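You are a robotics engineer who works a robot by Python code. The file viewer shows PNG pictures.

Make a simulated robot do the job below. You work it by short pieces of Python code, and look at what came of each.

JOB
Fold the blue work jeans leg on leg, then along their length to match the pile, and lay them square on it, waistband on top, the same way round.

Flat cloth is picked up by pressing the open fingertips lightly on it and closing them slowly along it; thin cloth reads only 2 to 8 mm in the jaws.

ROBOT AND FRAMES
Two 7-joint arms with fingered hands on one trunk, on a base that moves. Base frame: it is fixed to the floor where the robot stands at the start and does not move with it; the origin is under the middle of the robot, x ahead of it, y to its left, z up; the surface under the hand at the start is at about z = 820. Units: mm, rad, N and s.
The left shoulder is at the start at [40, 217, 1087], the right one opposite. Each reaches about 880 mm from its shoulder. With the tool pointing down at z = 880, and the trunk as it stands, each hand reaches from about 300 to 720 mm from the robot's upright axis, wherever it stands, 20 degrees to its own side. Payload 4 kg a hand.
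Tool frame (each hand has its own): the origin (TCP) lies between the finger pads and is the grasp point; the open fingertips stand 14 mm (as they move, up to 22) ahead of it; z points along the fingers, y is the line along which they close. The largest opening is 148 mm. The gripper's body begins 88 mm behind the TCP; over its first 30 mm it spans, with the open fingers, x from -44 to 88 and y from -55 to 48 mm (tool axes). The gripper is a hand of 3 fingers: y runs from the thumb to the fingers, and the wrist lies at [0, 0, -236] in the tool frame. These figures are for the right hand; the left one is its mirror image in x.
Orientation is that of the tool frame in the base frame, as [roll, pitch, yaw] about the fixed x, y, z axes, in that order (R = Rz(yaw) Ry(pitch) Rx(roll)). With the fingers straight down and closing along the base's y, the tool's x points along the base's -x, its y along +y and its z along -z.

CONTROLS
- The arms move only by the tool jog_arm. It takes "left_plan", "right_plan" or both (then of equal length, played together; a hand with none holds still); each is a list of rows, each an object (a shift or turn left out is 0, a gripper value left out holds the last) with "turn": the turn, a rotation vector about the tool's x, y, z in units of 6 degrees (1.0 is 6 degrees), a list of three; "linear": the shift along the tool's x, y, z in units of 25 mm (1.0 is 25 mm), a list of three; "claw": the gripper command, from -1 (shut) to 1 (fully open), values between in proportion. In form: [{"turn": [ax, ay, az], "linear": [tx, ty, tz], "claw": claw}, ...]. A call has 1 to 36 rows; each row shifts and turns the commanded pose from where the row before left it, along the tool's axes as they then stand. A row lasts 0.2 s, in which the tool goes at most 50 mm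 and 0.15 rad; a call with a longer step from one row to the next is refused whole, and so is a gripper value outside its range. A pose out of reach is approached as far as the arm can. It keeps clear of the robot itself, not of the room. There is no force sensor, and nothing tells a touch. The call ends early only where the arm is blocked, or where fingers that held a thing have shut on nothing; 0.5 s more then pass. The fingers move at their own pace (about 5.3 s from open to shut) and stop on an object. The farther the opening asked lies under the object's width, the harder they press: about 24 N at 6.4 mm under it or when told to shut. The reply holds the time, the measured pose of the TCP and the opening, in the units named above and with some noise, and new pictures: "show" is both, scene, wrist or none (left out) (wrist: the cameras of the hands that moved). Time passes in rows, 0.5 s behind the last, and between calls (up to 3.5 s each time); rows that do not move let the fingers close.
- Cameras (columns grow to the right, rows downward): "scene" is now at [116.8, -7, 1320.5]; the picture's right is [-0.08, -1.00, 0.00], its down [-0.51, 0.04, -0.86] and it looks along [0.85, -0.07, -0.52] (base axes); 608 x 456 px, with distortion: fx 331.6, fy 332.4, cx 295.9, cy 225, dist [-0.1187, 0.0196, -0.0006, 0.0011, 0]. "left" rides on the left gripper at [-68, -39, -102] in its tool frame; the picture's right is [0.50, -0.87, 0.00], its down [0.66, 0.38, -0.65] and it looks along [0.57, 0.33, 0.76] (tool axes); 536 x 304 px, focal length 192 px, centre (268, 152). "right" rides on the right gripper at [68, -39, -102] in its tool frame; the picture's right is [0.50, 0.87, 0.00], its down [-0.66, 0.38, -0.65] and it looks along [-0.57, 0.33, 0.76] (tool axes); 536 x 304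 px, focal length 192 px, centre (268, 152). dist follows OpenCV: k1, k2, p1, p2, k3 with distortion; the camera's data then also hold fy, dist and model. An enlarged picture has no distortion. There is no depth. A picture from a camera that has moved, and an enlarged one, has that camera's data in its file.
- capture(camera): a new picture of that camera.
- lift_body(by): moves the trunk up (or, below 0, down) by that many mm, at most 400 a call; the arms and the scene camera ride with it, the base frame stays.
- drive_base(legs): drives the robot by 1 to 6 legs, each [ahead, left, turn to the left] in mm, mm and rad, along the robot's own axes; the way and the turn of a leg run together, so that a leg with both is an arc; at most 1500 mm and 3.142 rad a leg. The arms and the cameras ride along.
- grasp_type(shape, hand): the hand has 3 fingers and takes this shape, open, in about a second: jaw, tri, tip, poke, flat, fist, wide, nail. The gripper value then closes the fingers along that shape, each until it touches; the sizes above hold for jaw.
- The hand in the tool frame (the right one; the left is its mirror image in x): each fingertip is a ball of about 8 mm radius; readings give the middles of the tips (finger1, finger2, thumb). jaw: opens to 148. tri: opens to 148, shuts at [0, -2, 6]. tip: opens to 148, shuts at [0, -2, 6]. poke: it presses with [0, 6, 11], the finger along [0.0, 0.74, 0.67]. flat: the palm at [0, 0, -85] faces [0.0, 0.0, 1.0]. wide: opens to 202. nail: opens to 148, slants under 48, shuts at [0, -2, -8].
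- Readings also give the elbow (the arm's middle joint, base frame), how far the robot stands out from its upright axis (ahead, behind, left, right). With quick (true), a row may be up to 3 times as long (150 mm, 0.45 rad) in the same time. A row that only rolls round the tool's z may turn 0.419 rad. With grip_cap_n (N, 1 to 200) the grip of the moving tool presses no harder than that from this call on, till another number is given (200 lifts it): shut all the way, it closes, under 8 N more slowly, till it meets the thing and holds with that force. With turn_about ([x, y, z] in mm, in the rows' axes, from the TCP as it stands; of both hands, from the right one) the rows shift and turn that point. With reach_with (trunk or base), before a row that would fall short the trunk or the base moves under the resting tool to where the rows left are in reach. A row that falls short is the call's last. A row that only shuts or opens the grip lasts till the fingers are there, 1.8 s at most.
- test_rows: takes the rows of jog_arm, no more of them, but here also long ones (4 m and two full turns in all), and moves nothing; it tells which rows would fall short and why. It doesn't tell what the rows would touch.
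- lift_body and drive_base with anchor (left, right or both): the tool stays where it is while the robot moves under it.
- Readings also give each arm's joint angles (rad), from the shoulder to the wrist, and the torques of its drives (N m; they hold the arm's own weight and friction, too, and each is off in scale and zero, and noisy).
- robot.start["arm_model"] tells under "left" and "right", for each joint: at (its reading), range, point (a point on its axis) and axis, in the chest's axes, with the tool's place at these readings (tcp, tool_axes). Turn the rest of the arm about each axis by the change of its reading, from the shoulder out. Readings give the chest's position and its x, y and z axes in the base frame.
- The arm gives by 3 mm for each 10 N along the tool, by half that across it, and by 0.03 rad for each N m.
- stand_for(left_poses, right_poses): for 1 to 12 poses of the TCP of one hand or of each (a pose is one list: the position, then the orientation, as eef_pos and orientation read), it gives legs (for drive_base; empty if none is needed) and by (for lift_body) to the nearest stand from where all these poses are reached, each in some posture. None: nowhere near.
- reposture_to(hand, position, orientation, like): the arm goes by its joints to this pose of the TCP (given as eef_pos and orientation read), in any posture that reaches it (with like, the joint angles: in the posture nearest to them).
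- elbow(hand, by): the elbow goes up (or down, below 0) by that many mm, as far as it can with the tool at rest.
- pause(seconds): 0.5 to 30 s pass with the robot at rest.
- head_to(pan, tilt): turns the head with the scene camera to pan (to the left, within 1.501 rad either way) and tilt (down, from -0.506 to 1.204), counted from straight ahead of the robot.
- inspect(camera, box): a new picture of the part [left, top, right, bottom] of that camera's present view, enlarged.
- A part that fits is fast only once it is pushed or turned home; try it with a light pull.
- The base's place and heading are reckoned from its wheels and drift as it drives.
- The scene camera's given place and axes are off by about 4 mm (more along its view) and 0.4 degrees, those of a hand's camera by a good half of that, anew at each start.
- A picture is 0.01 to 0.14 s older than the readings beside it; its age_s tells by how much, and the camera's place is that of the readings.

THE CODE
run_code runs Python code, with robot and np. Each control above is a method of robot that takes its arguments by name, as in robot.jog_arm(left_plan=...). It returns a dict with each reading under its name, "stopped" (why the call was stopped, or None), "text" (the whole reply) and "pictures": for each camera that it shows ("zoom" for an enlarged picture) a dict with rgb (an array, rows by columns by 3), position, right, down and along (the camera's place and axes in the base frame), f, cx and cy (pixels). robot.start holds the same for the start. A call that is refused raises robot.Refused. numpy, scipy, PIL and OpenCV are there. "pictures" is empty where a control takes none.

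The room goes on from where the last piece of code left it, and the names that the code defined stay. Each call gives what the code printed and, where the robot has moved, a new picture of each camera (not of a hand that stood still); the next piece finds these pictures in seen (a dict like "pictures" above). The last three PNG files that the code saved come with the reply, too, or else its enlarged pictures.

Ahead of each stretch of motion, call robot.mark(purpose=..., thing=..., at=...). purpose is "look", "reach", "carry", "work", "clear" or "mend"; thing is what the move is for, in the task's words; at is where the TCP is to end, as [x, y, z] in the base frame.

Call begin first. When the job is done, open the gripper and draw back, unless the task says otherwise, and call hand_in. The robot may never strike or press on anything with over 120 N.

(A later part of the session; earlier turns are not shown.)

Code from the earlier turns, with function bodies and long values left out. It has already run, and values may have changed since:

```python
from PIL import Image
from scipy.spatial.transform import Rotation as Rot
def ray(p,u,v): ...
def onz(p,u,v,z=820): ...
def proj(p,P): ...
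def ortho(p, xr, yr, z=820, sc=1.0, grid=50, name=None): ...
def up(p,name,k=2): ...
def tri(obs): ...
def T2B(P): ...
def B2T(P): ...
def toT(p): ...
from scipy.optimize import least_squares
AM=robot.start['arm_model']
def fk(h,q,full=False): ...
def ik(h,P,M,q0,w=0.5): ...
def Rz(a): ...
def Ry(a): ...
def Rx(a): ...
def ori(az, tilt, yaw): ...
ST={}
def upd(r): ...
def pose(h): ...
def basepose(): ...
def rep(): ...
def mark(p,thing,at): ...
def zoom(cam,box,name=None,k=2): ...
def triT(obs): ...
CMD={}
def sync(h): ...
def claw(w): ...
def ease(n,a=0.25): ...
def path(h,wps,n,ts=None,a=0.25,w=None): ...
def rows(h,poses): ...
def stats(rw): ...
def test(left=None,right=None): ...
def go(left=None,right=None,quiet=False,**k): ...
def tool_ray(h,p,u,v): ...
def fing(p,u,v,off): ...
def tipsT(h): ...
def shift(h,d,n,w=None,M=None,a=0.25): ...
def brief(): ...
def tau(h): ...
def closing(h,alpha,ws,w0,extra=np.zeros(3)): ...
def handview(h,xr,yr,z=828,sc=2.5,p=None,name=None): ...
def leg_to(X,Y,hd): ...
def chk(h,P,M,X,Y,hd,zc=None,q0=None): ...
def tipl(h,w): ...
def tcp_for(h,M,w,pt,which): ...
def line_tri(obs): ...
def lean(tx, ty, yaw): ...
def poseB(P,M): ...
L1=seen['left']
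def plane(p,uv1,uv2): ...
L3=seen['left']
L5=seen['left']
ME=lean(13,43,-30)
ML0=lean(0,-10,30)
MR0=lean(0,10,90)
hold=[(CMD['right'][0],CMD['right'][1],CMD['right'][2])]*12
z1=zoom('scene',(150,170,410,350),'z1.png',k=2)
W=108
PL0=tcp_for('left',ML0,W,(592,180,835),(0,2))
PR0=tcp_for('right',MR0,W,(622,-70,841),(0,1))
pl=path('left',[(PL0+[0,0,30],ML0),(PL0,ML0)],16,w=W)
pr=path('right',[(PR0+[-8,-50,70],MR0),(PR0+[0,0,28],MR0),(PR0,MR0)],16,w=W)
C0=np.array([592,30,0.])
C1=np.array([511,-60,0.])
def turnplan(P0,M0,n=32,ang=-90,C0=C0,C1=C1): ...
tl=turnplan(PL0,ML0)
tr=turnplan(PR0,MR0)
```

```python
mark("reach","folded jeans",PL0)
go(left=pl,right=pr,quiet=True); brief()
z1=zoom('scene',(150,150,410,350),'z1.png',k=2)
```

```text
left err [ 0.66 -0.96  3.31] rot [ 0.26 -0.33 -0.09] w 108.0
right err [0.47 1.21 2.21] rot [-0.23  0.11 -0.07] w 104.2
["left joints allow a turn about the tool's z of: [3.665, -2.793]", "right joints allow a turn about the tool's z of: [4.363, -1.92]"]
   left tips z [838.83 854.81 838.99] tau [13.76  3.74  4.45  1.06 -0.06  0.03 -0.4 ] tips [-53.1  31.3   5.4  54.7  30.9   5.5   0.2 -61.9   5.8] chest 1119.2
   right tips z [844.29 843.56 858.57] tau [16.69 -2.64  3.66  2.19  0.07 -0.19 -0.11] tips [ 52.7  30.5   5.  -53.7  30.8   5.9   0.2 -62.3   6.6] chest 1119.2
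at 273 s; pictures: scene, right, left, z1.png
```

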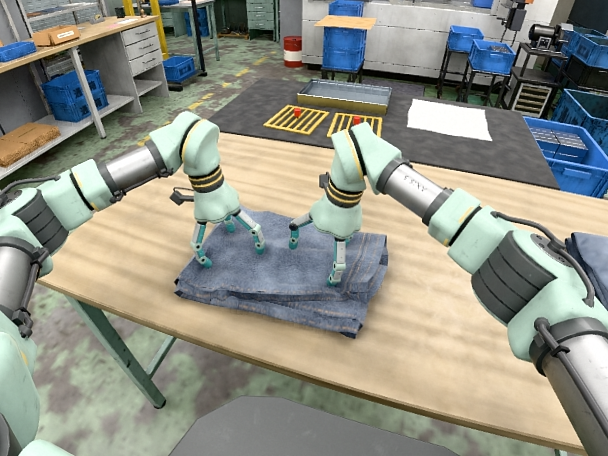

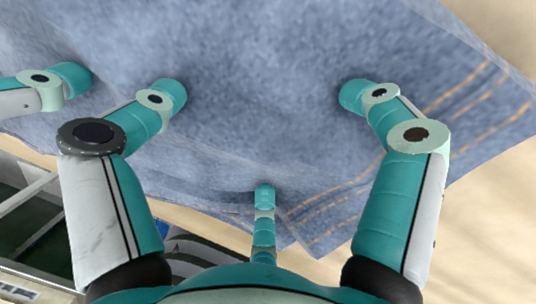

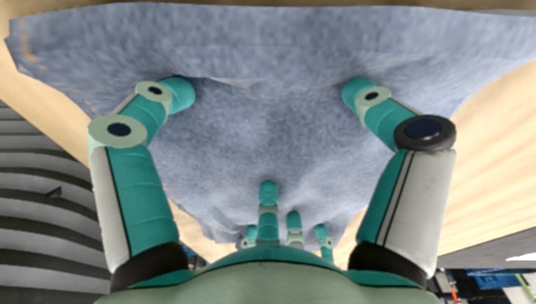

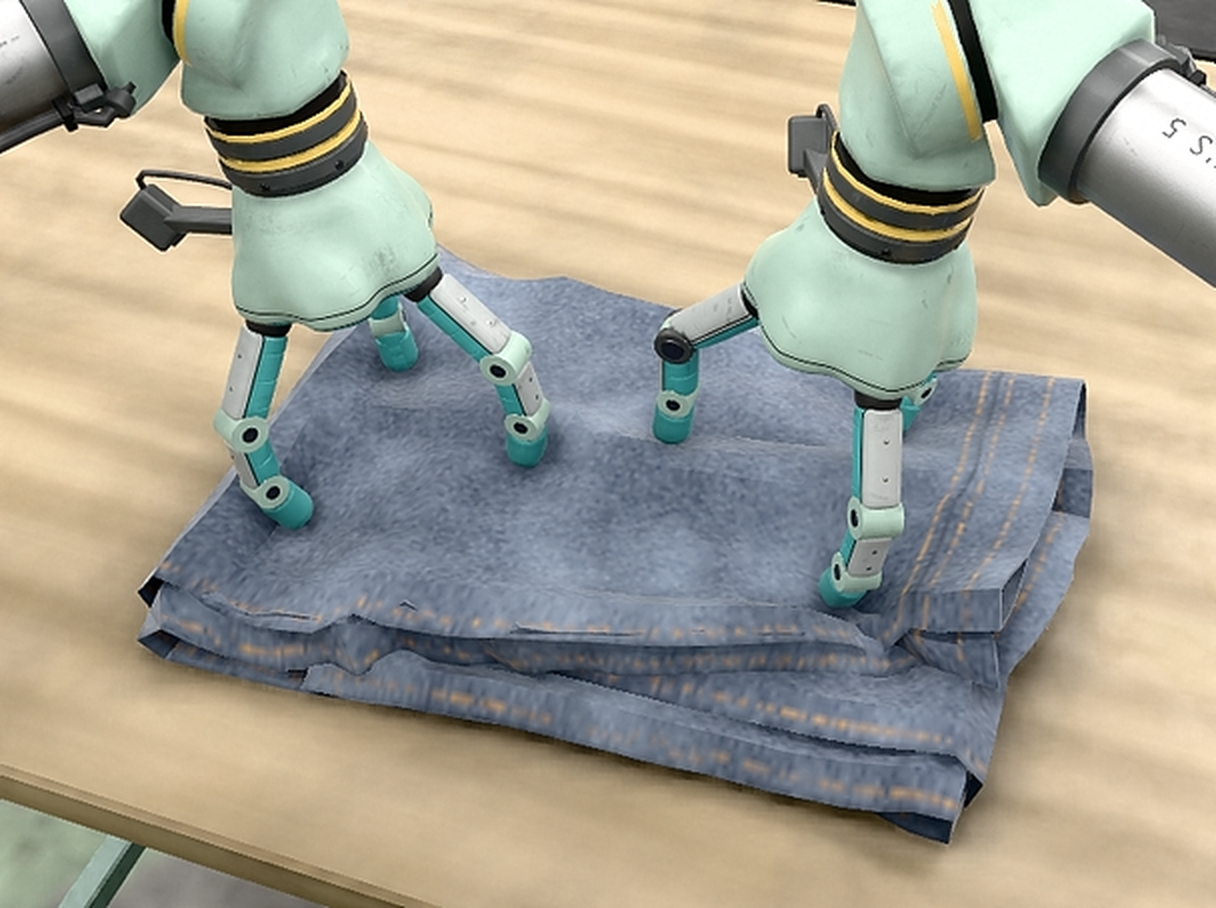

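```python
PL0b=PL0-[0,0,1.5]; PR0b=PR0-[0,0,2.8]
mark("carry","folded jeans: turn to match the pile, to the table's front edge",(631,-60,845))
def turn_part(P0,M0,s0,s1,n,ang=-90):
    out=[]
    for e in np.clip(ease(n,0.2),0,1):
        s=s0+(s1-s0)*e
        R_=Rz(ang*s); c=C0+(C1-C0)*np.array([s**1.25,s,0])
        out.append((c+R_@(P0-C0),R_@M0,W))
    return out
go(left=[(PL0b,ML0,W)]+turn_part(PL0b,ML0,0,0.35,13),right=[(PR0b,MR0,W)]+turn_part(PR0b,MR0,0,0.35,13),quiet=True); brief()
z1=zoom('scene',(150,150,410,350),'z1.png',k=2)
```

```text
left err [-0.57  0.    3.21] rot [0.23 0.03 0.58] w 96.1
right err [2.09 1.76 3.91] rot [0.09 0.14 0.26] w 108.8
["left joints allow a turn about the tool's z of: [2.967, -3.316]", "right joints allow a turn about the tool's z of: [3.491, -2.967]"]
   left tips z [838.18 851.93 836.97] tau [16.09  0.5   4.74  1.17  0.17 -0.62 -0.53] tips [-51.   31.7   5.2  48.2  28.4   5.7   0.1 -53.    6.5] chest 1118.9
   right tips z [842.31 842.4  859.  ] tau [12.73 -1.04  3.06  2.73  0.68  0.91 -0.07] tips [ 54.   30.6   5.7 -53.7  30.8   5.9   0.5 -61.7   5.2] chest 1118.9
at 277 s; pictures: scene, right, left, z1.png
```

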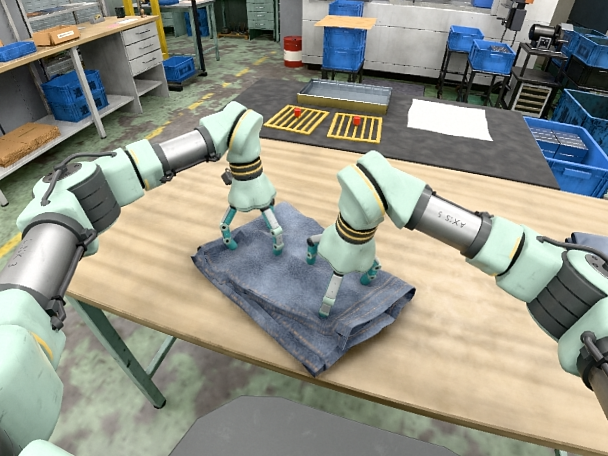

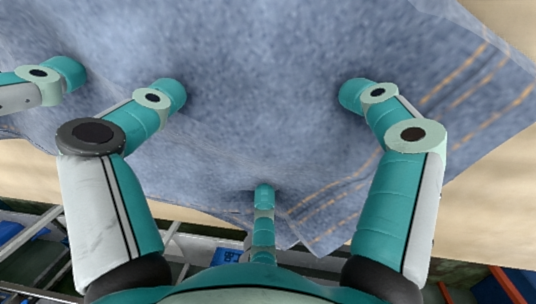

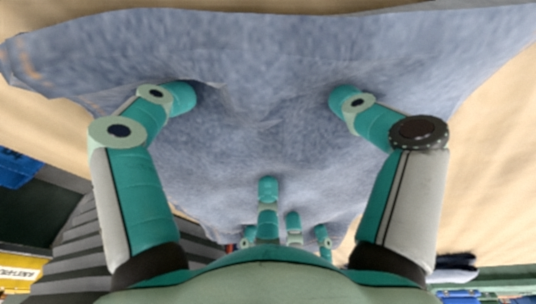

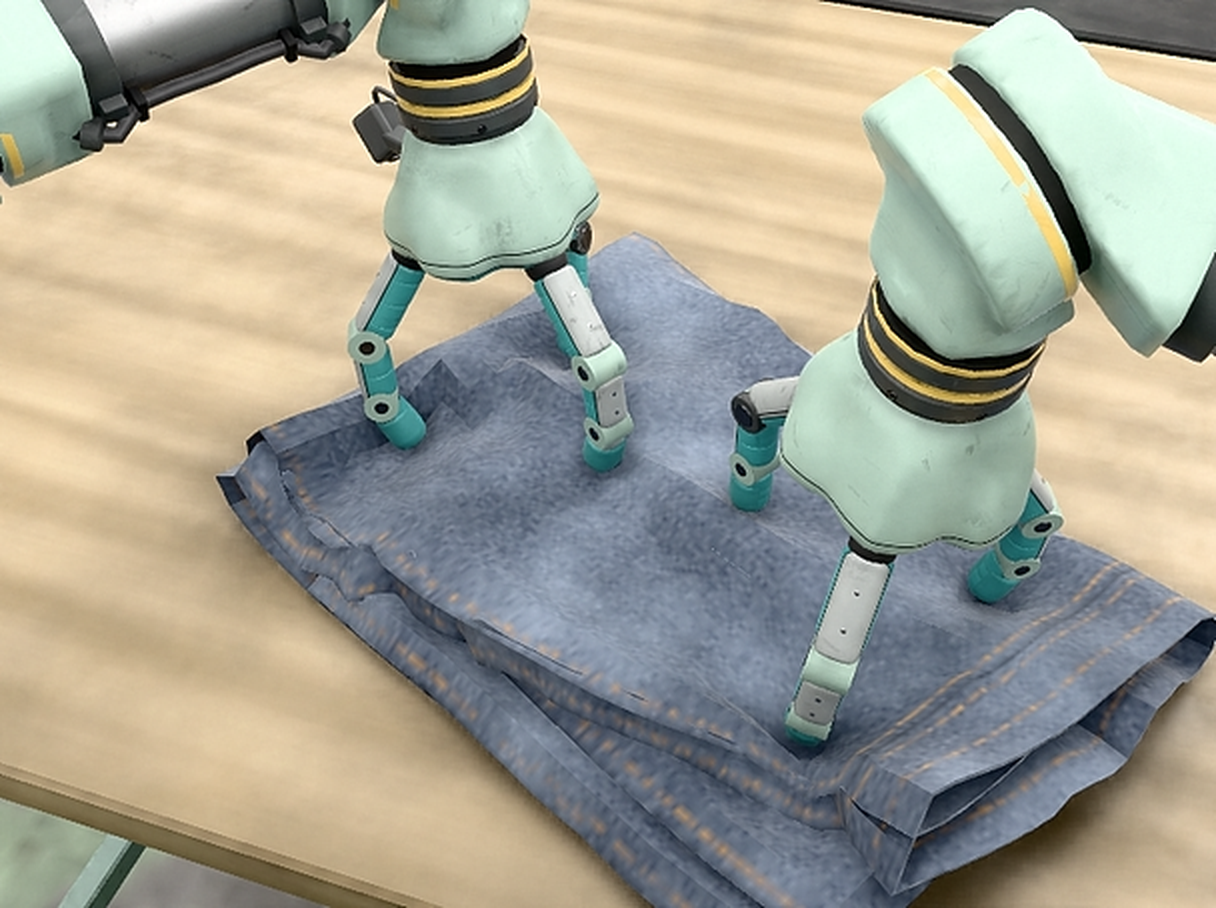

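```python
go(left=turn_part(PL0b,ML0,0.35,1,24),right=turn_part(PR0b,MR0,0.35,1,24),quiet=True); brief()
z1=zoom('scene',(180,170,460,400),'z1.png',k=2)
```

```text
left err [1.54 0.12 3.21] rot [ 0.3  -0.22  0.56] w 97.5
right err [2.31 1.4  3.61] rot [ 0.29 -0.29 -0.02] w 108.3
["left joints allow a turn about the tool's z of: [2.094, -4.189]", "right joints allow a turn about the tool's z of: [2.094, -4.712]"]
   left tips z [838.6  852.37 836.86] tau [17.5  -0.83  5.    1.27  0.6  -0.49 -0.56] tips [-50.8  33.1   5.1  49.4  28.5   5.4   0.1 -53.    6.5] chest 1118.8
   right tips z [841.76 842.06 859.  ] tau [10.88 -2.4   3.39  2.62  0.9   0.11 -0.16] tips [ 54.   30.6   5.7 -53.7  30.8   5.9   0.5 -61.7   5.2] chest 1118.8
at 283 s; pictures: scene, right, left, z1.png
```

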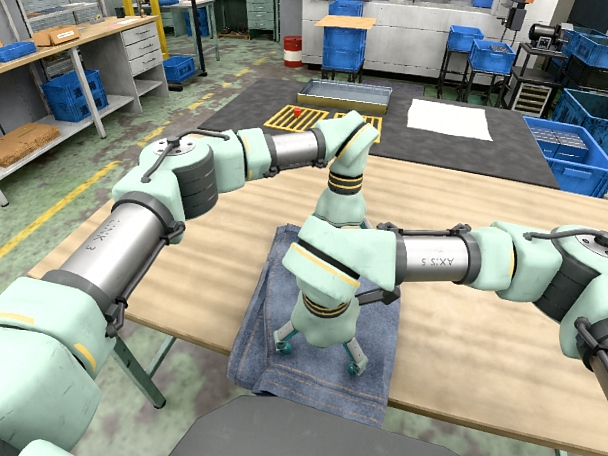

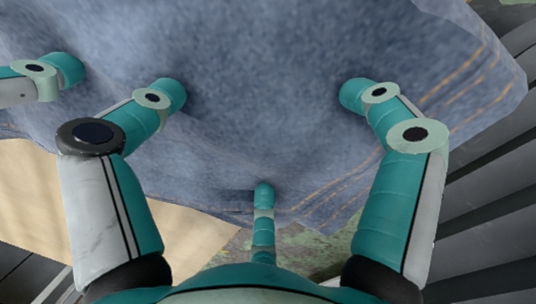

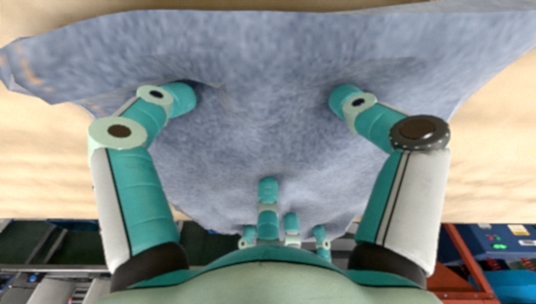

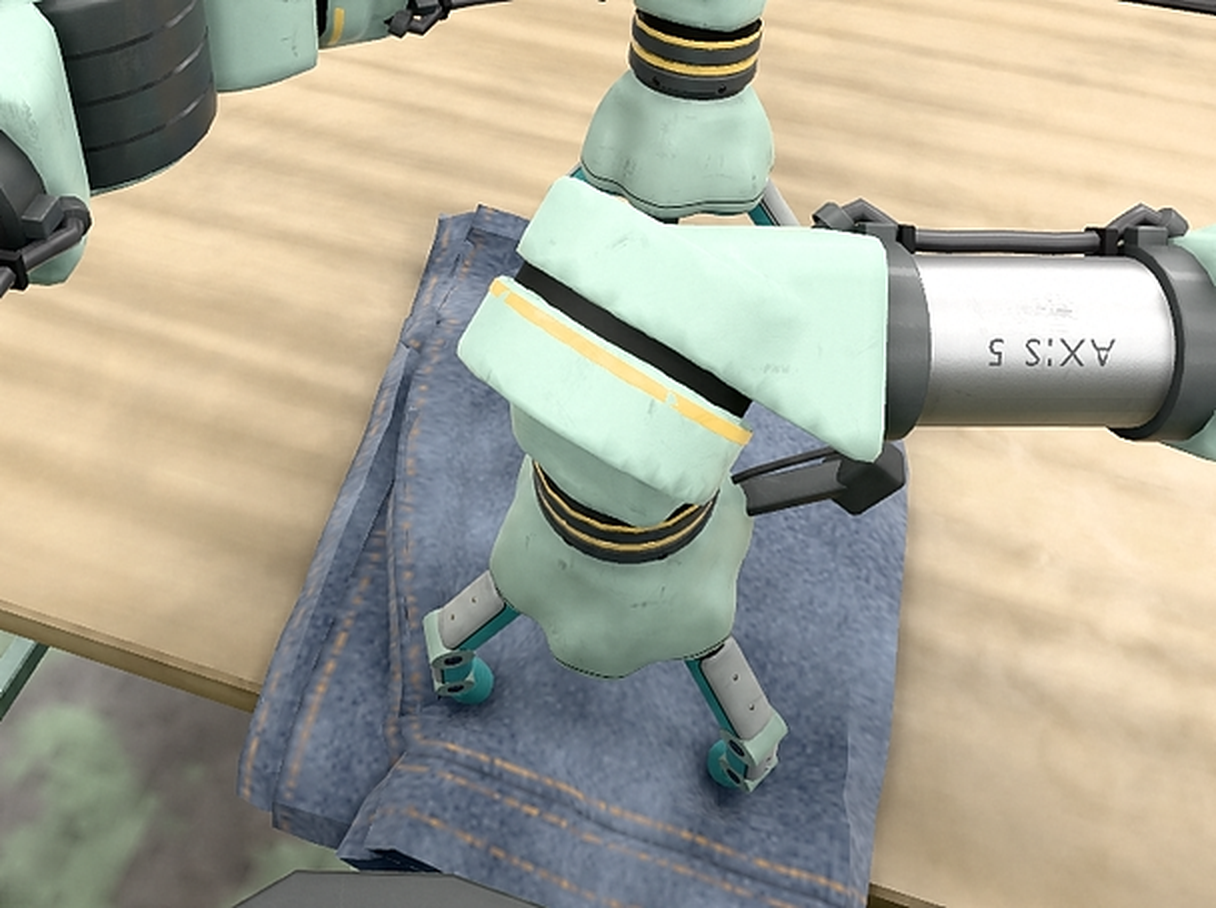

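```python
z2=zoom('scene',(200,310,420,456),'z2.png',k=2)
ortho(toT(z2),(280,480),(-240,120),z=825,sc=3,grid=20,name='cmp.png')
print(toT(z2)['position'])
```

```text
[ 169.3  -128.52 1336.8 ]
at 283 s; pictures: z2.png, cmp.png
```

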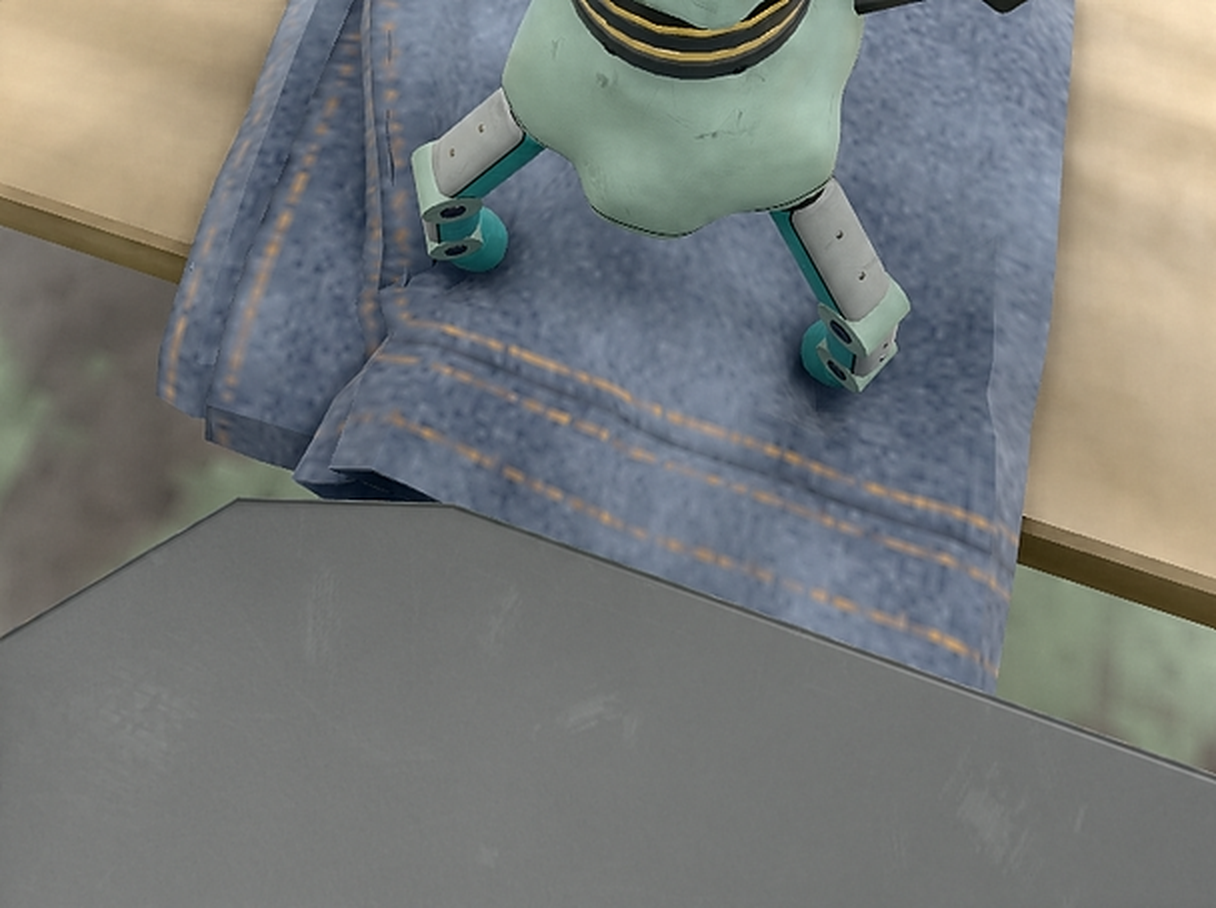

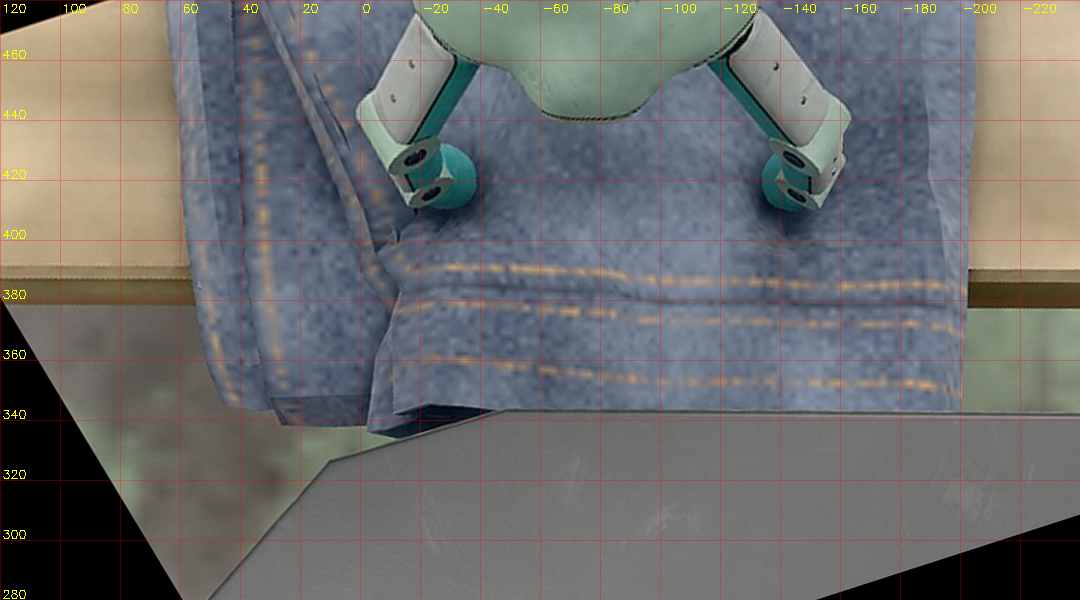

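```python
GL=ori(-22,62,90); GR=ori(22,62,90)
print(np.round(GL@tipl('left',100).T).T, np.round(GR@tipl('right',100).T).T)
PL,ML_,_=CMD['left']; PR,MR_,_=CMD['right']
pl=path('left',[(PL+[0,0,28],ML_),((628,-50,925),lean(5,-8,-40)),((595,-62,935),ori(-22,35,90)),((560,-86,915),GL)],28,ts=[0,0.15,0.42,0.72,1],w=[108]*4+[100]*24)
pr=path('right',[(PR+[0,0,28],MR_),((462,-175,925),lean(12,10,5)),((520,-228,930),ori(22,38,90)),((560,-224,915),GR)],28,ts=[0,0.15,0.42,0.72,1],w=[108]*4+[100]*24)
test(left=pl,right=pr)
for h,p in (('left',pl),('right',pr)): print(h,[int(min((P_+(M_@tipl(h,w_).T).T)[:,2])) for P_,M_,w_ in p])
```

```text
[[ 11.  50. -28.]
 [-27. -43. -28.]
 [ 30. -12.  48.]] [[ 11. -50. -28.]
 [-27.  43. -28.]
 [ 30.  12.  48.]]
{'left_plan': (np.float64(11.5), np.float64(0.089)), 'right_plan': (np.float64(22.5), np.float64(0.083))}
left hand would fall short: row 22, 23, 24, 25, 26 (row 22: joint 5 at its end (1 is at the shoulder); short by 6.0 mm and 0.052 rad; another posture of the arm reaches the last pose; with reach_with the robot looks for a place from which the rows are in reach)
right hand would fall short: row 21, 22, 23, 24, 25 (row 21: joint 5 at its end (1 is at the shoulder); short by 7.0 mm and 0.07 rad; another posture of the arm reaches the last pose; with reach_with the robot looks for a place from which the rows are in reach)
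left fingertips at the last pose, as now bent (base frame): [[564.0, -84.0, 883.0], [522.0, -174.0, 886.0], [578.0, -148.0, 959.0]]
right fingertips at the last pose, as now bent (base frame): [[547.0, -324.0, 885.0], [515.0, -221.0, 885.0], [572.0, -260.0, 967.0]]
left [834, 836, 839, 843, 849, 856, 865, 875, 886, 897, 905, 911, 913, 914, 915, 915, 915, 914, 912, 909, 906, 901, 897, 893, 890, 888, 887, 886]
right [838, 840, 844, 848, 854, 861, 869, 877, 886, 895, 901, 905, 905, 905, 905, 906, 906, 907, 906, 904, 901, 898, 894, 891, 889, 887, 886, 886]
at 283 s; pictures: scene
```

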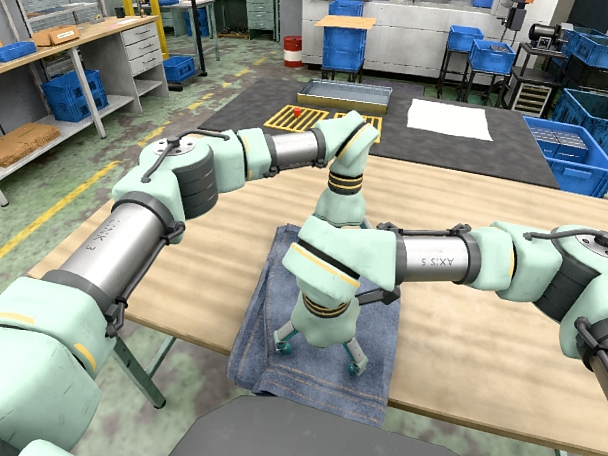

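```python
rng_=np.random.default_rng(0)
def sols(h,P,M,X,Y,hd,zc,n=40):
    rg=np.array(AM[h]['range']); out=[]
    Rb=Rz(hd); c=np.array([X,Y,zc])+Rb@[2+4.5,0,-4.5]
    for i in range(n):
        q0=rng_.uniform(rg[:,0],rg[:,1]); q0[5]=abs(q0[5]); q0[0]=rng_.uniform(-0.5,2.2); q0[2]=rng_.uniform(-2.2,0.8); q0[1]=rng_.uniform(-0.2,1.8)
        q,e,er=ik(h,Rb.T@(np.array(P,float)-c),Rb.T@M,q0,w=0.2)
        if e<1 and er<0.005:
            el=Rb@fk(h,q,True)[2][3]+c
            out.append((q,el))
    out.sort(key=lambda t:t[1][2]); return out
print(ST['left_joint angles'],ST['right_joint angles'])
for zc in (1119,1000):
  for name,P,M,X in (('pre',(300,-30,818),GL,-200),('grip',(369,-32,830),GL,-200)):
    s=sols('left',P,M,X,-97,0,zc,30)
    print(zc,name)
    for q,el in s[::max(1,len(s)//7)]: print('   ',np.round(q,2),np.round(el))
```

```text
[1.517, 0.272, -1.593, 1.119, -2.136, 1.993, -0.841] [1.447, 0.045, -1.557, 1.983, -2.56, 2.079, 1.208]
1119 pre
    [ 0.04 -0.14 -0.17  2.28  2.81  1.54 -0.7 ] [-112.   63.  756.]
    [ 0.18  0.26 -0.52  2.28  2.78  1.48 -0.11] [-66. 200. 770.]
    [ 0.02 -0.4   0.04  2.28  2.81  1.6  -1.06] [-119.  -22.  780.]
    [ 0.48  0.56 -0.97  2.28  2.7   1.46  0.43] [  7. 293. 838.]
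    [ 0.57  0.6  -1.08  2.28  0.39 -1.47 -1.76] [ 24. 305. 857.]
    [ 0.58  0.61 -1.1   2.28  0.39 -1.47 -1.74] [ 27. 307. 861.]
    [ 0.85  0.68 -1.45  2.28  0.35 -1.49 -1.43] [ 73. 325. 920.]
    [ 0.96  0.68 -1.58  2.28  0.34 -1.5  -1.32] [ 89. 327. 942.]
    [ 1.28  0.63 -1.98  2.28  2.56  1.55  1.27] [ 137.  312. 1016.]
    [ 1.29  0.62 -2.    2.28  2.56  1.55  1.28] [ 139.  311. 1018.]
1119 grip
    [ 0.25 -0.04 -0.23  2.08  2.86  1.5  -0.53] [-38. 100. 770.]
    [ 0.5   0.43 -0.77  2.08  0.52 -1.37 -2.14] [ 26. 254. 829.]
    [ 0.8   0.61 -1.19  2.08  2.86  1.31  0.68] [ 77. 305. 904.]
    [ 0.8   0.61 -1.19  2.08  2.86  1.31  0.68] [ 77. 305. 904.]
    [ 0.8   0.61 -1.19  2.08  2.86  1.31  0.68] [ 77. 305. 904.]
    [ 0.85  0.62 -1.26  2.08  0.45 -1.31 -1.67] [ 85. 309. 917.]
    [ 1.05  0.65 -1.53  2.08  2.83  1.29  0.98] [111. 317. 965.]
    [ 1.32  0.62 -1.88  2.08  0.36 -1.28 -1.14] [ 143.  309. 1029.]
1000 pre
    [ 0.45  0.12 -0.42  2.46  2.57  2.15 -0.49] [ 27. 151. 682.]
    [ 0.61  0.38 -0.68  2.46  2.7   2.04 -0.06] [ 61. 236. 727.]
    [ 0.73  0.49 -0.84  2.46  2.75  1.97  0.16] [ 79. 271. 762.]
    [ 1.05  0.65 -1.25  2.46  0.84 -1.82 -1.38] [115. 317. 853.]
    [ 1.19  0.67 -1.42  2.46  2.86  1.77  0.78] [126. 324. 890.]
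    [ 1.24  0.68 -1.48  2.46  2.86  1.75  0.83] [130. 325. 902.]
    [ 1.66  0.62 -1.99  2.46  0.7  -1.62 -0.87] [ 154.  310. 1014.]
    [ 1.82  0.55 -2.19  2.46  2.85  1.57  1.51] [ 161.  288. 1061.]
1000 grip
    [ 0.51 -0.1  -0.19  2.23  2.6   2.06 -0.75] [ 46.  76. 695.]
    [ 0.49 -0.4   0.05  2.23  2.44  2.11 -1.16] [ 27. -22. 714.]
    [ 0.69  0.33 -0.6   2.23  2.86  1.86 -0.07] [ 86. 221. 742.]
    [ 0.69  0.33 -0.6   2.23  2.86  1.86 -0.07] [ 86. 221. 742.]
    [ 0.69  0.33 -0.6   2.23  2.86  1.86 -0.07] [ 86. 221. 742.]
    [ 0.91  0.53 -0.93  2.23  0.88 -1.7  -1.77] [111. 285. 811.]
    [ 1.38  0.67 -1.54  2.23  0.78 -1.45 -1.37] [141. 323. 940.]
    [ 1.92  0.52 -2.24  2.23  0.57 -1.23 -0.82] [ 157.  280. 1092.]
at 283 s; pictures: none, as the robot has not moved
```

```python
def pit(M,deg): return Ry(deg)@M     # +deg turns the fingers downward
seq=[('pre',(300,65,818),0,-200),('grip',(369,65,830),0,-200),('l1',(420,65,980),15,-200),('l2',(480,65,1120),28,-200),('hang',(520,65,1245),35,-200),('far',(575,65,1210),35,-200),
     ('mid',(440,65,1060),20,-200),('mid_b',(440,65,1060),20,-350),('rel',(260,65,895),0,-350),('ret',(190,65,900),0,-350)]
for zc in (1119,1200):
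  q=np.array([1.3,0.62,-1.88,2.1,0.36,-1.3,-1.14])
  for name,P,dp,X in seq:
    M=pit(GL,dp)
    q,e,er,el=chk('left',P,M,X,0,0,zc=zc,q0=q)
    sh=np.array([X+42,217,zc]); wr=np.array(P)-236*M[:,2]
    print(zc,name,np.round(q,2),e,er,np.round(el),round(np.linalg.norm(wr-sh)),'wrist rel',np.round(wr-[X,0,0]))
print(robot.start['text'][:1500])
```

```text
1119 pre [ 1.19  0.65 -1.87  2.28  0.33 -1.54 -1.06] 0.0 0.0 [126. 414. 994.] 334 wrist rel [307. 143. 929.]
1119 grip [ 1.31  0.62 -1.86  2.08  0.36 -1.28 -1.15] 0.0 0.0 [ 142.  407. 1026.] 386 wrist rel [376. 143. 941.]
1119 l1 [ 1.74  0.6  -1.74  1.91  1.25 -1.12 -1.6 ] 0.0 0.0 [ 155.  400. 1164.] 427 wrist rel [ 462.  143. 1137.]
1119 l2 [ 1.87  0.4  -1.48  1.25  2.01 -1.47 -2.1 ] 0.0 0.0 [ 173.  331. 1224.] 558 wrist rel [ 561.  143. 1309.]
1119 hang [ 2.06 -0.03 -1.3   0.19  2.24 -1.88 -2.49] 18.0 0.047 [ 159.  177. 1295.] 673 wrist rel [ 625.  143. 1447.]
1119 far [ 1.98 -0.03 -1.32  0.19  2.16 -1.7  -2.6 ] 38.4 0.1 [ 173.  178. 1268.] 706 wrist rel [ 680.  143. 1412.]
1119 mid [ 1.66  0.54 -1.33  1.7   1.63 -1.47 -1.83] 0.0 0.0 [ 168.  379. 1152.] 474 wrist rel [ 496.  143. 1230.]
1119 mid_b [ 1.64  0.19 -1.22  0.76  1.68 -1.31 -2.53] 0.0 0.0 [  54.  258. 1153.] 619 wrist rel [ 646.  143. 1230.]
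1119 rel [ 0.88  0.54 -1.01  2.03  0.69 -1.39 -1.89] 0.0 0.0 [-47. 383. 920.] 398 wrist rel [ 417.  143. 1006.]
1119 ret [ 0.79  0.57 -1.01  2.29  0.71 -1.64 -1.74] 0.0 0.0 [-68. 392. 902.] 332 wrist rel [ 347.  143. 1011.]
1200 pre [ 1.05  0.61 -1.93  2.08  0.09 -1.4  -1.02] 0.0 0.0 [ 111.  403. 1032.] 386 wrist rel [307. 143. 929.]
1200 grip [ 1.17  0.57 -1.93  1.91  0.12 -1.18 -1.06] 0.0 0.0 [ 135.  391. 1062.] 429 wrist rel [376. 143. 941.]
1200 l1 [ 1.7   0.56 -1.96  1.89  0.95 -0.95 -1.43] 0.0 0.0 [ 164.  388. 1228.] 431 wrist rel [ 462.  143. 1137.]
1200 l2 [ 1.81  0.45 -1.63  1.38  1.88 -1.24 -2.09] 0.0 0.0 [ 174.  348. 1278.] 536 wrist rel [ 561.  143. 1309.]
1200 hang [ 1.94  0.09 -1.42  0.48  2.27 -1.75 -2.42] 0.0 0.0 [ 181.  220. 1334.] 638 wrist rel [ 625.  143. 1447.]
1200 far [ 1.88 -0.03 -1.44  0.19  2.23 -1.62 -2.67] 20.0 0.051 [ 187.  176. 1312.] 676 wrist rel [ 680.  143. 1412.]
1200 mid [ 1.49  0.56 -1.35  1.76  1.43 -1.39 -1.82] 0.0 0.0 [ 167.  385. 1178.] 461 wrist rel [ 496.  143. 1230.]
1200 mid_b [ 1.5   0.23 -1.22  0.86  1.55 -1.19 -2.52] 0.0 0.0 [  54.  272. 1181.] 610 wrist rel [ 646.  143. 1230.]
1200 rel [ 0.68  0.5  -0.97  1.91  0.47 -1.18 -2.02] 0.0 0.0 [-86. 370. 949.] 429 wrist rel [ 417.  143. 1006.]
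1200 ret [ 0.55  0.54 -0.95  2.16  0.44 -1.37 -1.92] 0.0 0.0 [-121.  383.  929.] 366 wrist rel [ 347.  143. 1011.]
time: 0.0
left_eef_pos: [540.2, 277.9, 1091.2]
left_orientation: [-3.142, -0.002, 3.142]
left_width: 148.0
left_shape: jaw
left_fingertips: [[-71.4, 39.9, 5.7], [71.2, 40.3, 6.1], [-0.2, -81.1, 5.7]]
left_joint angles: [2.199, 0.632, -1.906, 1.278, -1.892, 2.204, -1.744]
left_joint torques: [17.21, -2.46, 5.87, -2.05, 0.13, 0.0, -0.36]
left_elbow: [298.0, 409.0, 1262.0]
right_eef_pos: [398.1, -214.4, 1083.3]
right_orientation: [3.142, 0.0, 3.142]
right_width: 148.0
right_shape: jaw
right_fingertips: [[71.1, 41.4, 6.2], [-71.2, 41.0, 5.8], [0.5, -82.0, 5.8]]
right_joint angles: [2.004, 0.775, -1.354, 1.923, -2.054, 2.492, 1.866]
right_joint torques: [13.07, -3.28, 5.19, -1.54, -0.08, 0.07, -0.06]
right_elbow: [293.0, -451.0, 1211.0]
trunk travel left (down, up): [-257.0, 249.0]
robot x, y, heading: [2.7, -1.4, -0.001]
stands out: [640.0, 280.0, 490.0, 520.0]
chest position: [4.8, -0.0, 1086.4]
chest axes: [[1.0, 0.0, -0.0044], [0.0, 1.0, 0.0], [0.0044, 0.0, 1.0]]
head pan, tilt: [-0.077, 0.538]
at 283 s; pictures: none, as the robot has not moved
```

```python
def fkT(h,q,X,Y,hd,zc):
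    Rb=Rz(hd); c=np.array([X,Y,zc])+Rb@[2+4.5,0,-4.5]
    P,M,pts=fk(h,q,True); return Rb@P+c,Rb@M,[Rb@p+c for p in pts]
bx,by=62.4,-154.7
cases={'left':(((615,0,960),lean(10,-10,-35)),((560,-82,935),GL)),'right':(((490,-260,960),lean(10,12,10)),((560,-228,935),GR))}
QQ={}
for h,(a,b) in cases.items():
    qa,e,er,el=chk(h,a[0],a[1],bx,by,0); print(h,'a',np.round(qa,2),e,np.round(el))
    qb,e,er,el=chk(h,b[0],b[1],bx,by,0,q0=np.array([1.45,0.62,-1.75,2.2,0.6,-1.3,-1.14])); print(h,'b',np.round(qb,2),e,np.round(el))
    QQ[h]=(qa,qb)
    for s in np.linspace(0,1,9):
        P,M,pts=fkT(h,qa+(qb-qa)*s,bx,by,0,1119); print('  ',np.round(P),np.round(M[:,2],2),np.round(P-236*M[:,2]))
```

```text
left a [ 1.53  0.64 -1.28  1.69 -2.27  1.96 -0.22] 0.0 [ 414.  257. 1114.]
left b [ 1.48  0.69 -1.78  2.47  0.73 -1.67 -1.04] 0.0 [ 404.  270. 1083.]
   [615.   0. 960.] [ 0.17 -0.17 -0.97] [ 575.   40. 1189.]
   [582. -90. 963.] [ 0.11 -0.48 -0.87] [ 555.   24. 1168.]
   [ 533. -169.  993.] [ 0.   -0.76 -0.65] [ 532.   11. 1146.]
   [ 497. -221. 1045.] [-0.05 -0.94 -0.34] [ 508.    0. 1125.]
   [ 495. -242. 1092.] [ 0.06 -1.   -0.06] [ 482.   -7. 1105.]
   [ 525. -235. 1105.] [ 0.3  -0.95  0.08] [ 455.  -10. 1086.]
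   [ 561. -204. 1071.] [ 0.57 -0.82  0.  ] [ 426.  -11. 1070.]
   [ 577. -152. 1004.] [ 0.76 -0.61 -0.22] [ 396.   -9. 1057.]
   [560. -82. 935.] [ 0.82 -0.33 -0.47] [ 367.   -4. 1046.]
right a [ 1.54  0.67 -1.27  2.18 -2.22  1.95  0.69] 0.0 [ 409. -575. 1115.]
right b [ 1.48  0.69 -1.78  2.47  0.73 -1.66 -1.04] 0.0 [ 403. -580. 1083.]
   [ 490. -260.  960.] [ 0.17  0.2  -0.96] [ 450. -308. 1188.]
   [ 435. -191.  960.] [-0.03  0.48 -0.88] [ 443. -304. 1167.]
   [ 378. -132.  993.] [-0.24  0.72 -0.65] [ 435. -301. 1147.]
   [ 352.  -89. 1049.] [-0.31  0.89 -0.33] [ 426. -299. 1128.]
   [ 375.  -66. 1100.] [-0.17  0.98 -0.04] [ 415. -298. 1109.]
   [ 436.  -66. 1114.] [0.13 0.99 0.09] [ 404. -299. 1092.]
   [ 505.  -93. 1078.] [0.48 0.88 0.01] [ 392. -300. 1075.]
   [ 551. -149. 1007.] [ 0.73  0.65 -0.22] [ 380. -303. 1060.]
   [ 560. -228.  935.] [ 0.82  0.33 -0.47] [ 367. -306. 1046.]
at 283 s; pictures: none, as the robot has not moved
```

```python
def ik_el(h,P,M,X,Y,hd,zc,elz,q0):
    # solution on the present branch with the elbow pulled toward height elz, joint 5 unbounded
    rg=np.array(AM[h]['range']).copy(); rg[4]=[-6,6]; rg[6]=[-7,7]
    Rb=Rz(hd); c=np.array([X,Y,zc])+Rb@[6.5,0,-4.5]
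    Pl=Rb.T@(np.array(P,float)-c); Ml=Rb.T@M
    def f(q):
        p,m,pts=fk(h,q,True); return np.r_[p-Pl,300*Rot.from_matrix(m@Ml.T).as_rotvec(),0.05*(pts[3][2]+c[2]-elz)]
    s=least_squares(f,np.clip(q0,rg[:,0]+1e-3,rg[:,1]-1e-3),bounds=(rg[:,0],rg[:,1])); e=f(s.x)
    return s.x,np.linalg.norm(e[:6]),fk(h,s.x,True)[2][3][2]+c[2]
q0=np.array([1.5,0.6,-1.5,2.0,-2.6,1.6,0.3])
for zc in (1119,1000):
  for X in (-150,-260):
    for de in (0,80):
      row=[]
      for tilt,sp in ((45,20),(45,30),(45,40),(55,25),(55,35),(62,22),(62,35)):
        q,e,ez=ik_el('left',(369,62,830),ori(-sp,tilt,90),X,0,0,zc,zc-20+de,q0)
        row.append('%d/%d: q5 %.2f q6 %.1f%s'%(tilt,sp,q[4],q[5],'' if e<2 else '!'))
      print(zc,X,de,' | '.join(row))
```

```text
1119 -150 0 45/20: q5 -3.09 q6 1.4 | 45/30: q5 -3.00 q6 1.2 | 45/40: q5 -2.86 q6 0.9 | 55/25: q5 -3.42 q6 1.3 | 55/35: q5 -3.35 q6 1.0 | 62/22: q5 -3.68 q6 1.5 | 62/35: q5 -3.66 q6 1.1
1119 -150 80 45/20: q5 -3.10 q6 1.2 | 45/30: q5 -3.11 q6 1.0 | 45/40: q5 -3.08 q6 0.8 | 55/25: q5 -3.51 q6 1.3 | 55/35: q5 -3.59 q6 1.0 | 62/22: q5 -3.72 q6 1.6 | 62/35: q5 -3.81 q6 1.2
1119 -260 0 45/20: q5 -2.79 q6 1.0 | 45/30: q5 -2.65 q6 0.8 | 45/40: q5 -2.40 q6 0.6 | 55/25: q5 -3.13 q6 0.9 | 55/35: q5 -3.04 q6 0.6 | 62/22: q5 -3.43 q6 1.1 | 62/35: q5 -3.46 q6 0.7
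1119 -260 80 45/20: q5 -2.81 q6 0.8 | 45/30: q5 -2.79 q6 0.6 | 45/40: q5 -2.72 q6 0.3 | 55/25: q5 -3.32 q6 0.8 | 55/35: q5 -3.49 q6 0.6 | 62/22: q5 -3.53 q6 1.1 | 62/35: q5 -3.76 q6 0.8
1000 -150 0 45/20: q5 -2.88 q6 1.7 | 45/30: q5 -2.72 q6 1.5 | 45/40: q5 -2.53 q6 1.3 | 55/25: q5 -3.05 q6 1.5 | 55/35: q5 -2.87 q6 1.2 | 62/22: q5 -3.32 q6 1.6 | 62/35: q5 -3.11 q6 1.1
1000 -150 80 45/20: q5 -2.75 q6 1.5 | 45/30: q5 -2.64 q6 1.2 | 45/40: q5 -2.48 q6 1.0 | 55/25: q5 -3.05 q6 1.3 | 55/35: q5 -2.94 q6 1.0 | 62/22: q5 -3.33 q6 1.5 | 62/35: q5 -3.26 q6 1.0
1000 -260 0 45/20: q5 -2.68 q6 1.4 | 45/30: q5 -2.50 q6 1.2 | 45/40: q5 -2.28 q6 1.1 | 55/25: q5 -2.81 q6 1.2 | 55/35: q5 -2.58 q6 0.9 | 62/22: q5 -3.07 q6 1.2 | 62/35: q5 -2.81 q6 0.8
1000 -260 80 45/20: q5 -2.51 q6 1.1 | 45/30: q5 -2.35 q6 0.9 | 45/40: q5 -2.10 q6 0.7 | 55/25: q5 -2.80 q6 0.9 | 55/35: q5 -2.64 q6 0.7 | 62/22: q5 -3.10 q6 1.0 | 62/35: q5 -3.03 q6 0.6
at 283 s; pictures: none, as the robot has not moved
```

```python
GL=ori(-24,47,90); GR=ori(24,47,90)
seq=[('hover',(300,80,900),0,-290),('pre',(305,70,815),0,-290),('grip',(375,65,830),0,-290),('l1',(410,65,980),5,-290),('l2',(420,65,1120),8,-290),('hang',(410,65,1240),8,-290),
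     ('far',(825,65,1205),8,125),('m1',(720,65,1100),8,125),('mid',(620,65,1000),4,125),('mid_b',(620,65,1000),4,-150),('rel',(525,65,895),0,-150),('ret',(460,65,900),0,-150)]
for zc in (1000,1050):
  for de in (-20,60):
    q=np.array([1.5,0.6,-1.5,2.0,-2.6,1.6,0.3]); out=[]
    for name,P,dp,X in seq:
        M=pit(GL,dp); wr=np.array(P)-236*M[:,2]
        q,e,ez=ik_el('left',P,M,X,0,0,zc,(zc+wr[2])/2+de,q)
        out.append('%s q5 %.2f q6 %.1f d%d%s'%(name,q[4],q[5],np.linalg.norm(wr-[X+42,217,zc]),'' if e<2 else '!'))
    print(zc,de,' | '.join(out))
```

```text
1000 -20 hover q5 -2.58 q6 1.5 d400 | pre q5 -2.74 q6 1.4 d403 | grip q5 -2.57 q6 1.2 d472 | l1 q5 -2.29 q6 1.5 d543 | l2 q5 -2.56 q6 1.9 d618 | hang q5 -2.77 q6 1.9 d677! | far q5 -2.97 q6 1.9 d656! | m1 q5 -0.98 q6 2.1 d511! | mid q5 -1.09 q6 2.2 d361! | mid_b q5 -0.70 q6 1.4 d612! | rel q5 -0.72 q6 1.4 d485! | ret q5 -0.81 q6 1.6 d422!
1000 60 hover q5 -2.42 q6 1.2 d400 | pre q5 -2.65 q6 1.1 d403 | grip q5 -2.41 q6 0.9 d472 | l1 q5 -1.81 q6 1.1 d543 | l2 q5 -1.30 q6 1.3 d618 | hang q5 -1.96 q6 1.8 d677! | far q5 -2.17 q6 1.8 d656! | m1 q5 -1.80 q6 1.5 d511 | mid q5 -2.19 q6 1.5 d361 | mid_b q5 -1.32 q6 1.0 d612 | rel q5 -2.23 q6 1.0 d485 | ret q5 -2.39 q6 1.2 d422
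1050 -20 hover q5 -2.67 q6 1.4 d396 | pre q5 -2.83 q6 1.3 d409 | grip q5 -2.64 q6 1.1 d476 | l1 q5 -2.31 q6 1.4 d531 | l2 q5 -2.35 q6 1.8 d596 | hang q5 -3.52 q6 2.0 d647! | far q5 -2.85 q6 2.1 d628 | m1 q5 -2.33 q6 1.8 d485 | mid q5 -2.54 q6 1.9 d340 | mid_b q5 -2.23 q6 1.3 d600 | rel q5 -2.53 q6 1.2 d482 | ret q5 -2.65 q6 1.4 d418
1050 60 hover q5 -2.55 q6 1.1 d396 | pre q5 -2.78 q6 1.1 d409 | grip q5 -2.53 q6 0.9 d476 | l1 q5 -1.90 q6 1.0 d531 | l2 q5 -1.50 q6 1.3 d596 | hang q5 -0.88 q6 1.7 d647! | far q5 -1.12 q6 1.4 d628 | m1 q5 -1.88 q6 1.4 d485 | mid q5 -2.32 q6 1.5 d340 | mid_b q5 -1.46 q6 0.9 d600 | rel q5 -2.34 q6 0.9 d482 | ret q5 -2.52 q6 1.1 d418
at 283 s; pictures: none, as the robot has not moved
```

```python
PL,ML_,_=CMD['left']; PR,MR_,_=CMD['right']
pl=path('left',[(PL+[0,0,28],ML_),((640,-55,915),lean(8,-9,-40)),((655,-66,935),ori(-26,30,90)),((662,-80,936),GL)],26,ts=[0,0.16,0.45,0.75,1],w=[108]*4+[100]*22)
pr=path('right',[(PR+[0,0,28],MR_),((480,-190,920),lean(10,10,3)),((585,-236,936),ori(26,30,90)),((662,-230,936),GR)],26,ts=[0,0.16,0.45,0.75,1],w=[108]*4+[100]*22)
test(left=pl,right=pr)
d=[]
for a,b in zip(pl,pr):
    ta=a[0]+(a[1]@tipl('left',a[2]).T).T; tb=b[0]+(b[1]@tipl('right',b[2]).T).T
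    d.append(int(min(np.linalg.norm(x-y) for x in ta for y in tb)))
print(d)
```

```text
{'left_plan': (np.float64(8.5), np.float64(0.085)), 'right_plan': (np.float64(26.6), np.float64(0.088))}
every row is in reach
left fingertips at the last pose, as now bent (base frame): [[662.0, -83.0, 908.0], [617.0, -172.0, 910.0], [689.0, -156.0, 970.0]]
right fingertips at the last pose, as now bent (base frame): [[643.0, -341.0, 910.0], [608.0, -239.0, 909.0], [684.0, -269.0, 978.0]]
[73, 73, 73, 73, 80, 80, 80, 82, 89, 101, 114, 122, 124, 125, 125, 125, 124, 119, 108, 97, 89, 82, 77, 73, 71, 70]
at 283 s; pictures: scene
```

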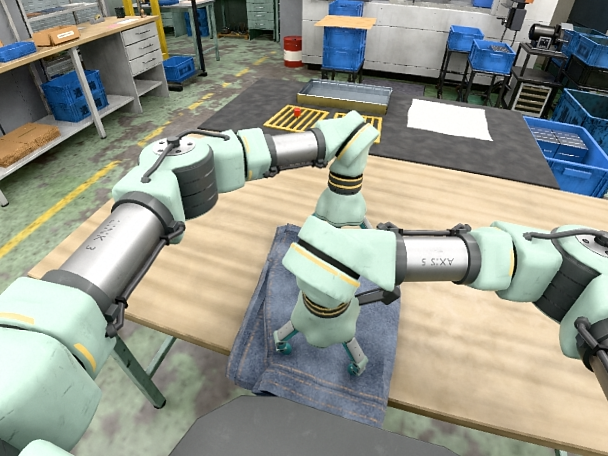

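```python
ims=[]
for p in (L1,L3,L5,seen['left'] if 'left' in seen else L5):
    ims.append(ortho(toT(p),(-1400,600),(-1200,1200),z=0,sc=0.25,grid=200))
Image.fromarray(np.vstack([np.hstack(ims[:2]),np.hstack(ims[2:])])).save('floor.png')
up(L1,'L1.png',2)
Lc=robot.capture(camera='left')['pictures']['left']; up(Lc,'Lc.png',2)
```

```text
at 283 s; pictures: floor.png, L1.png, Lc.png
```

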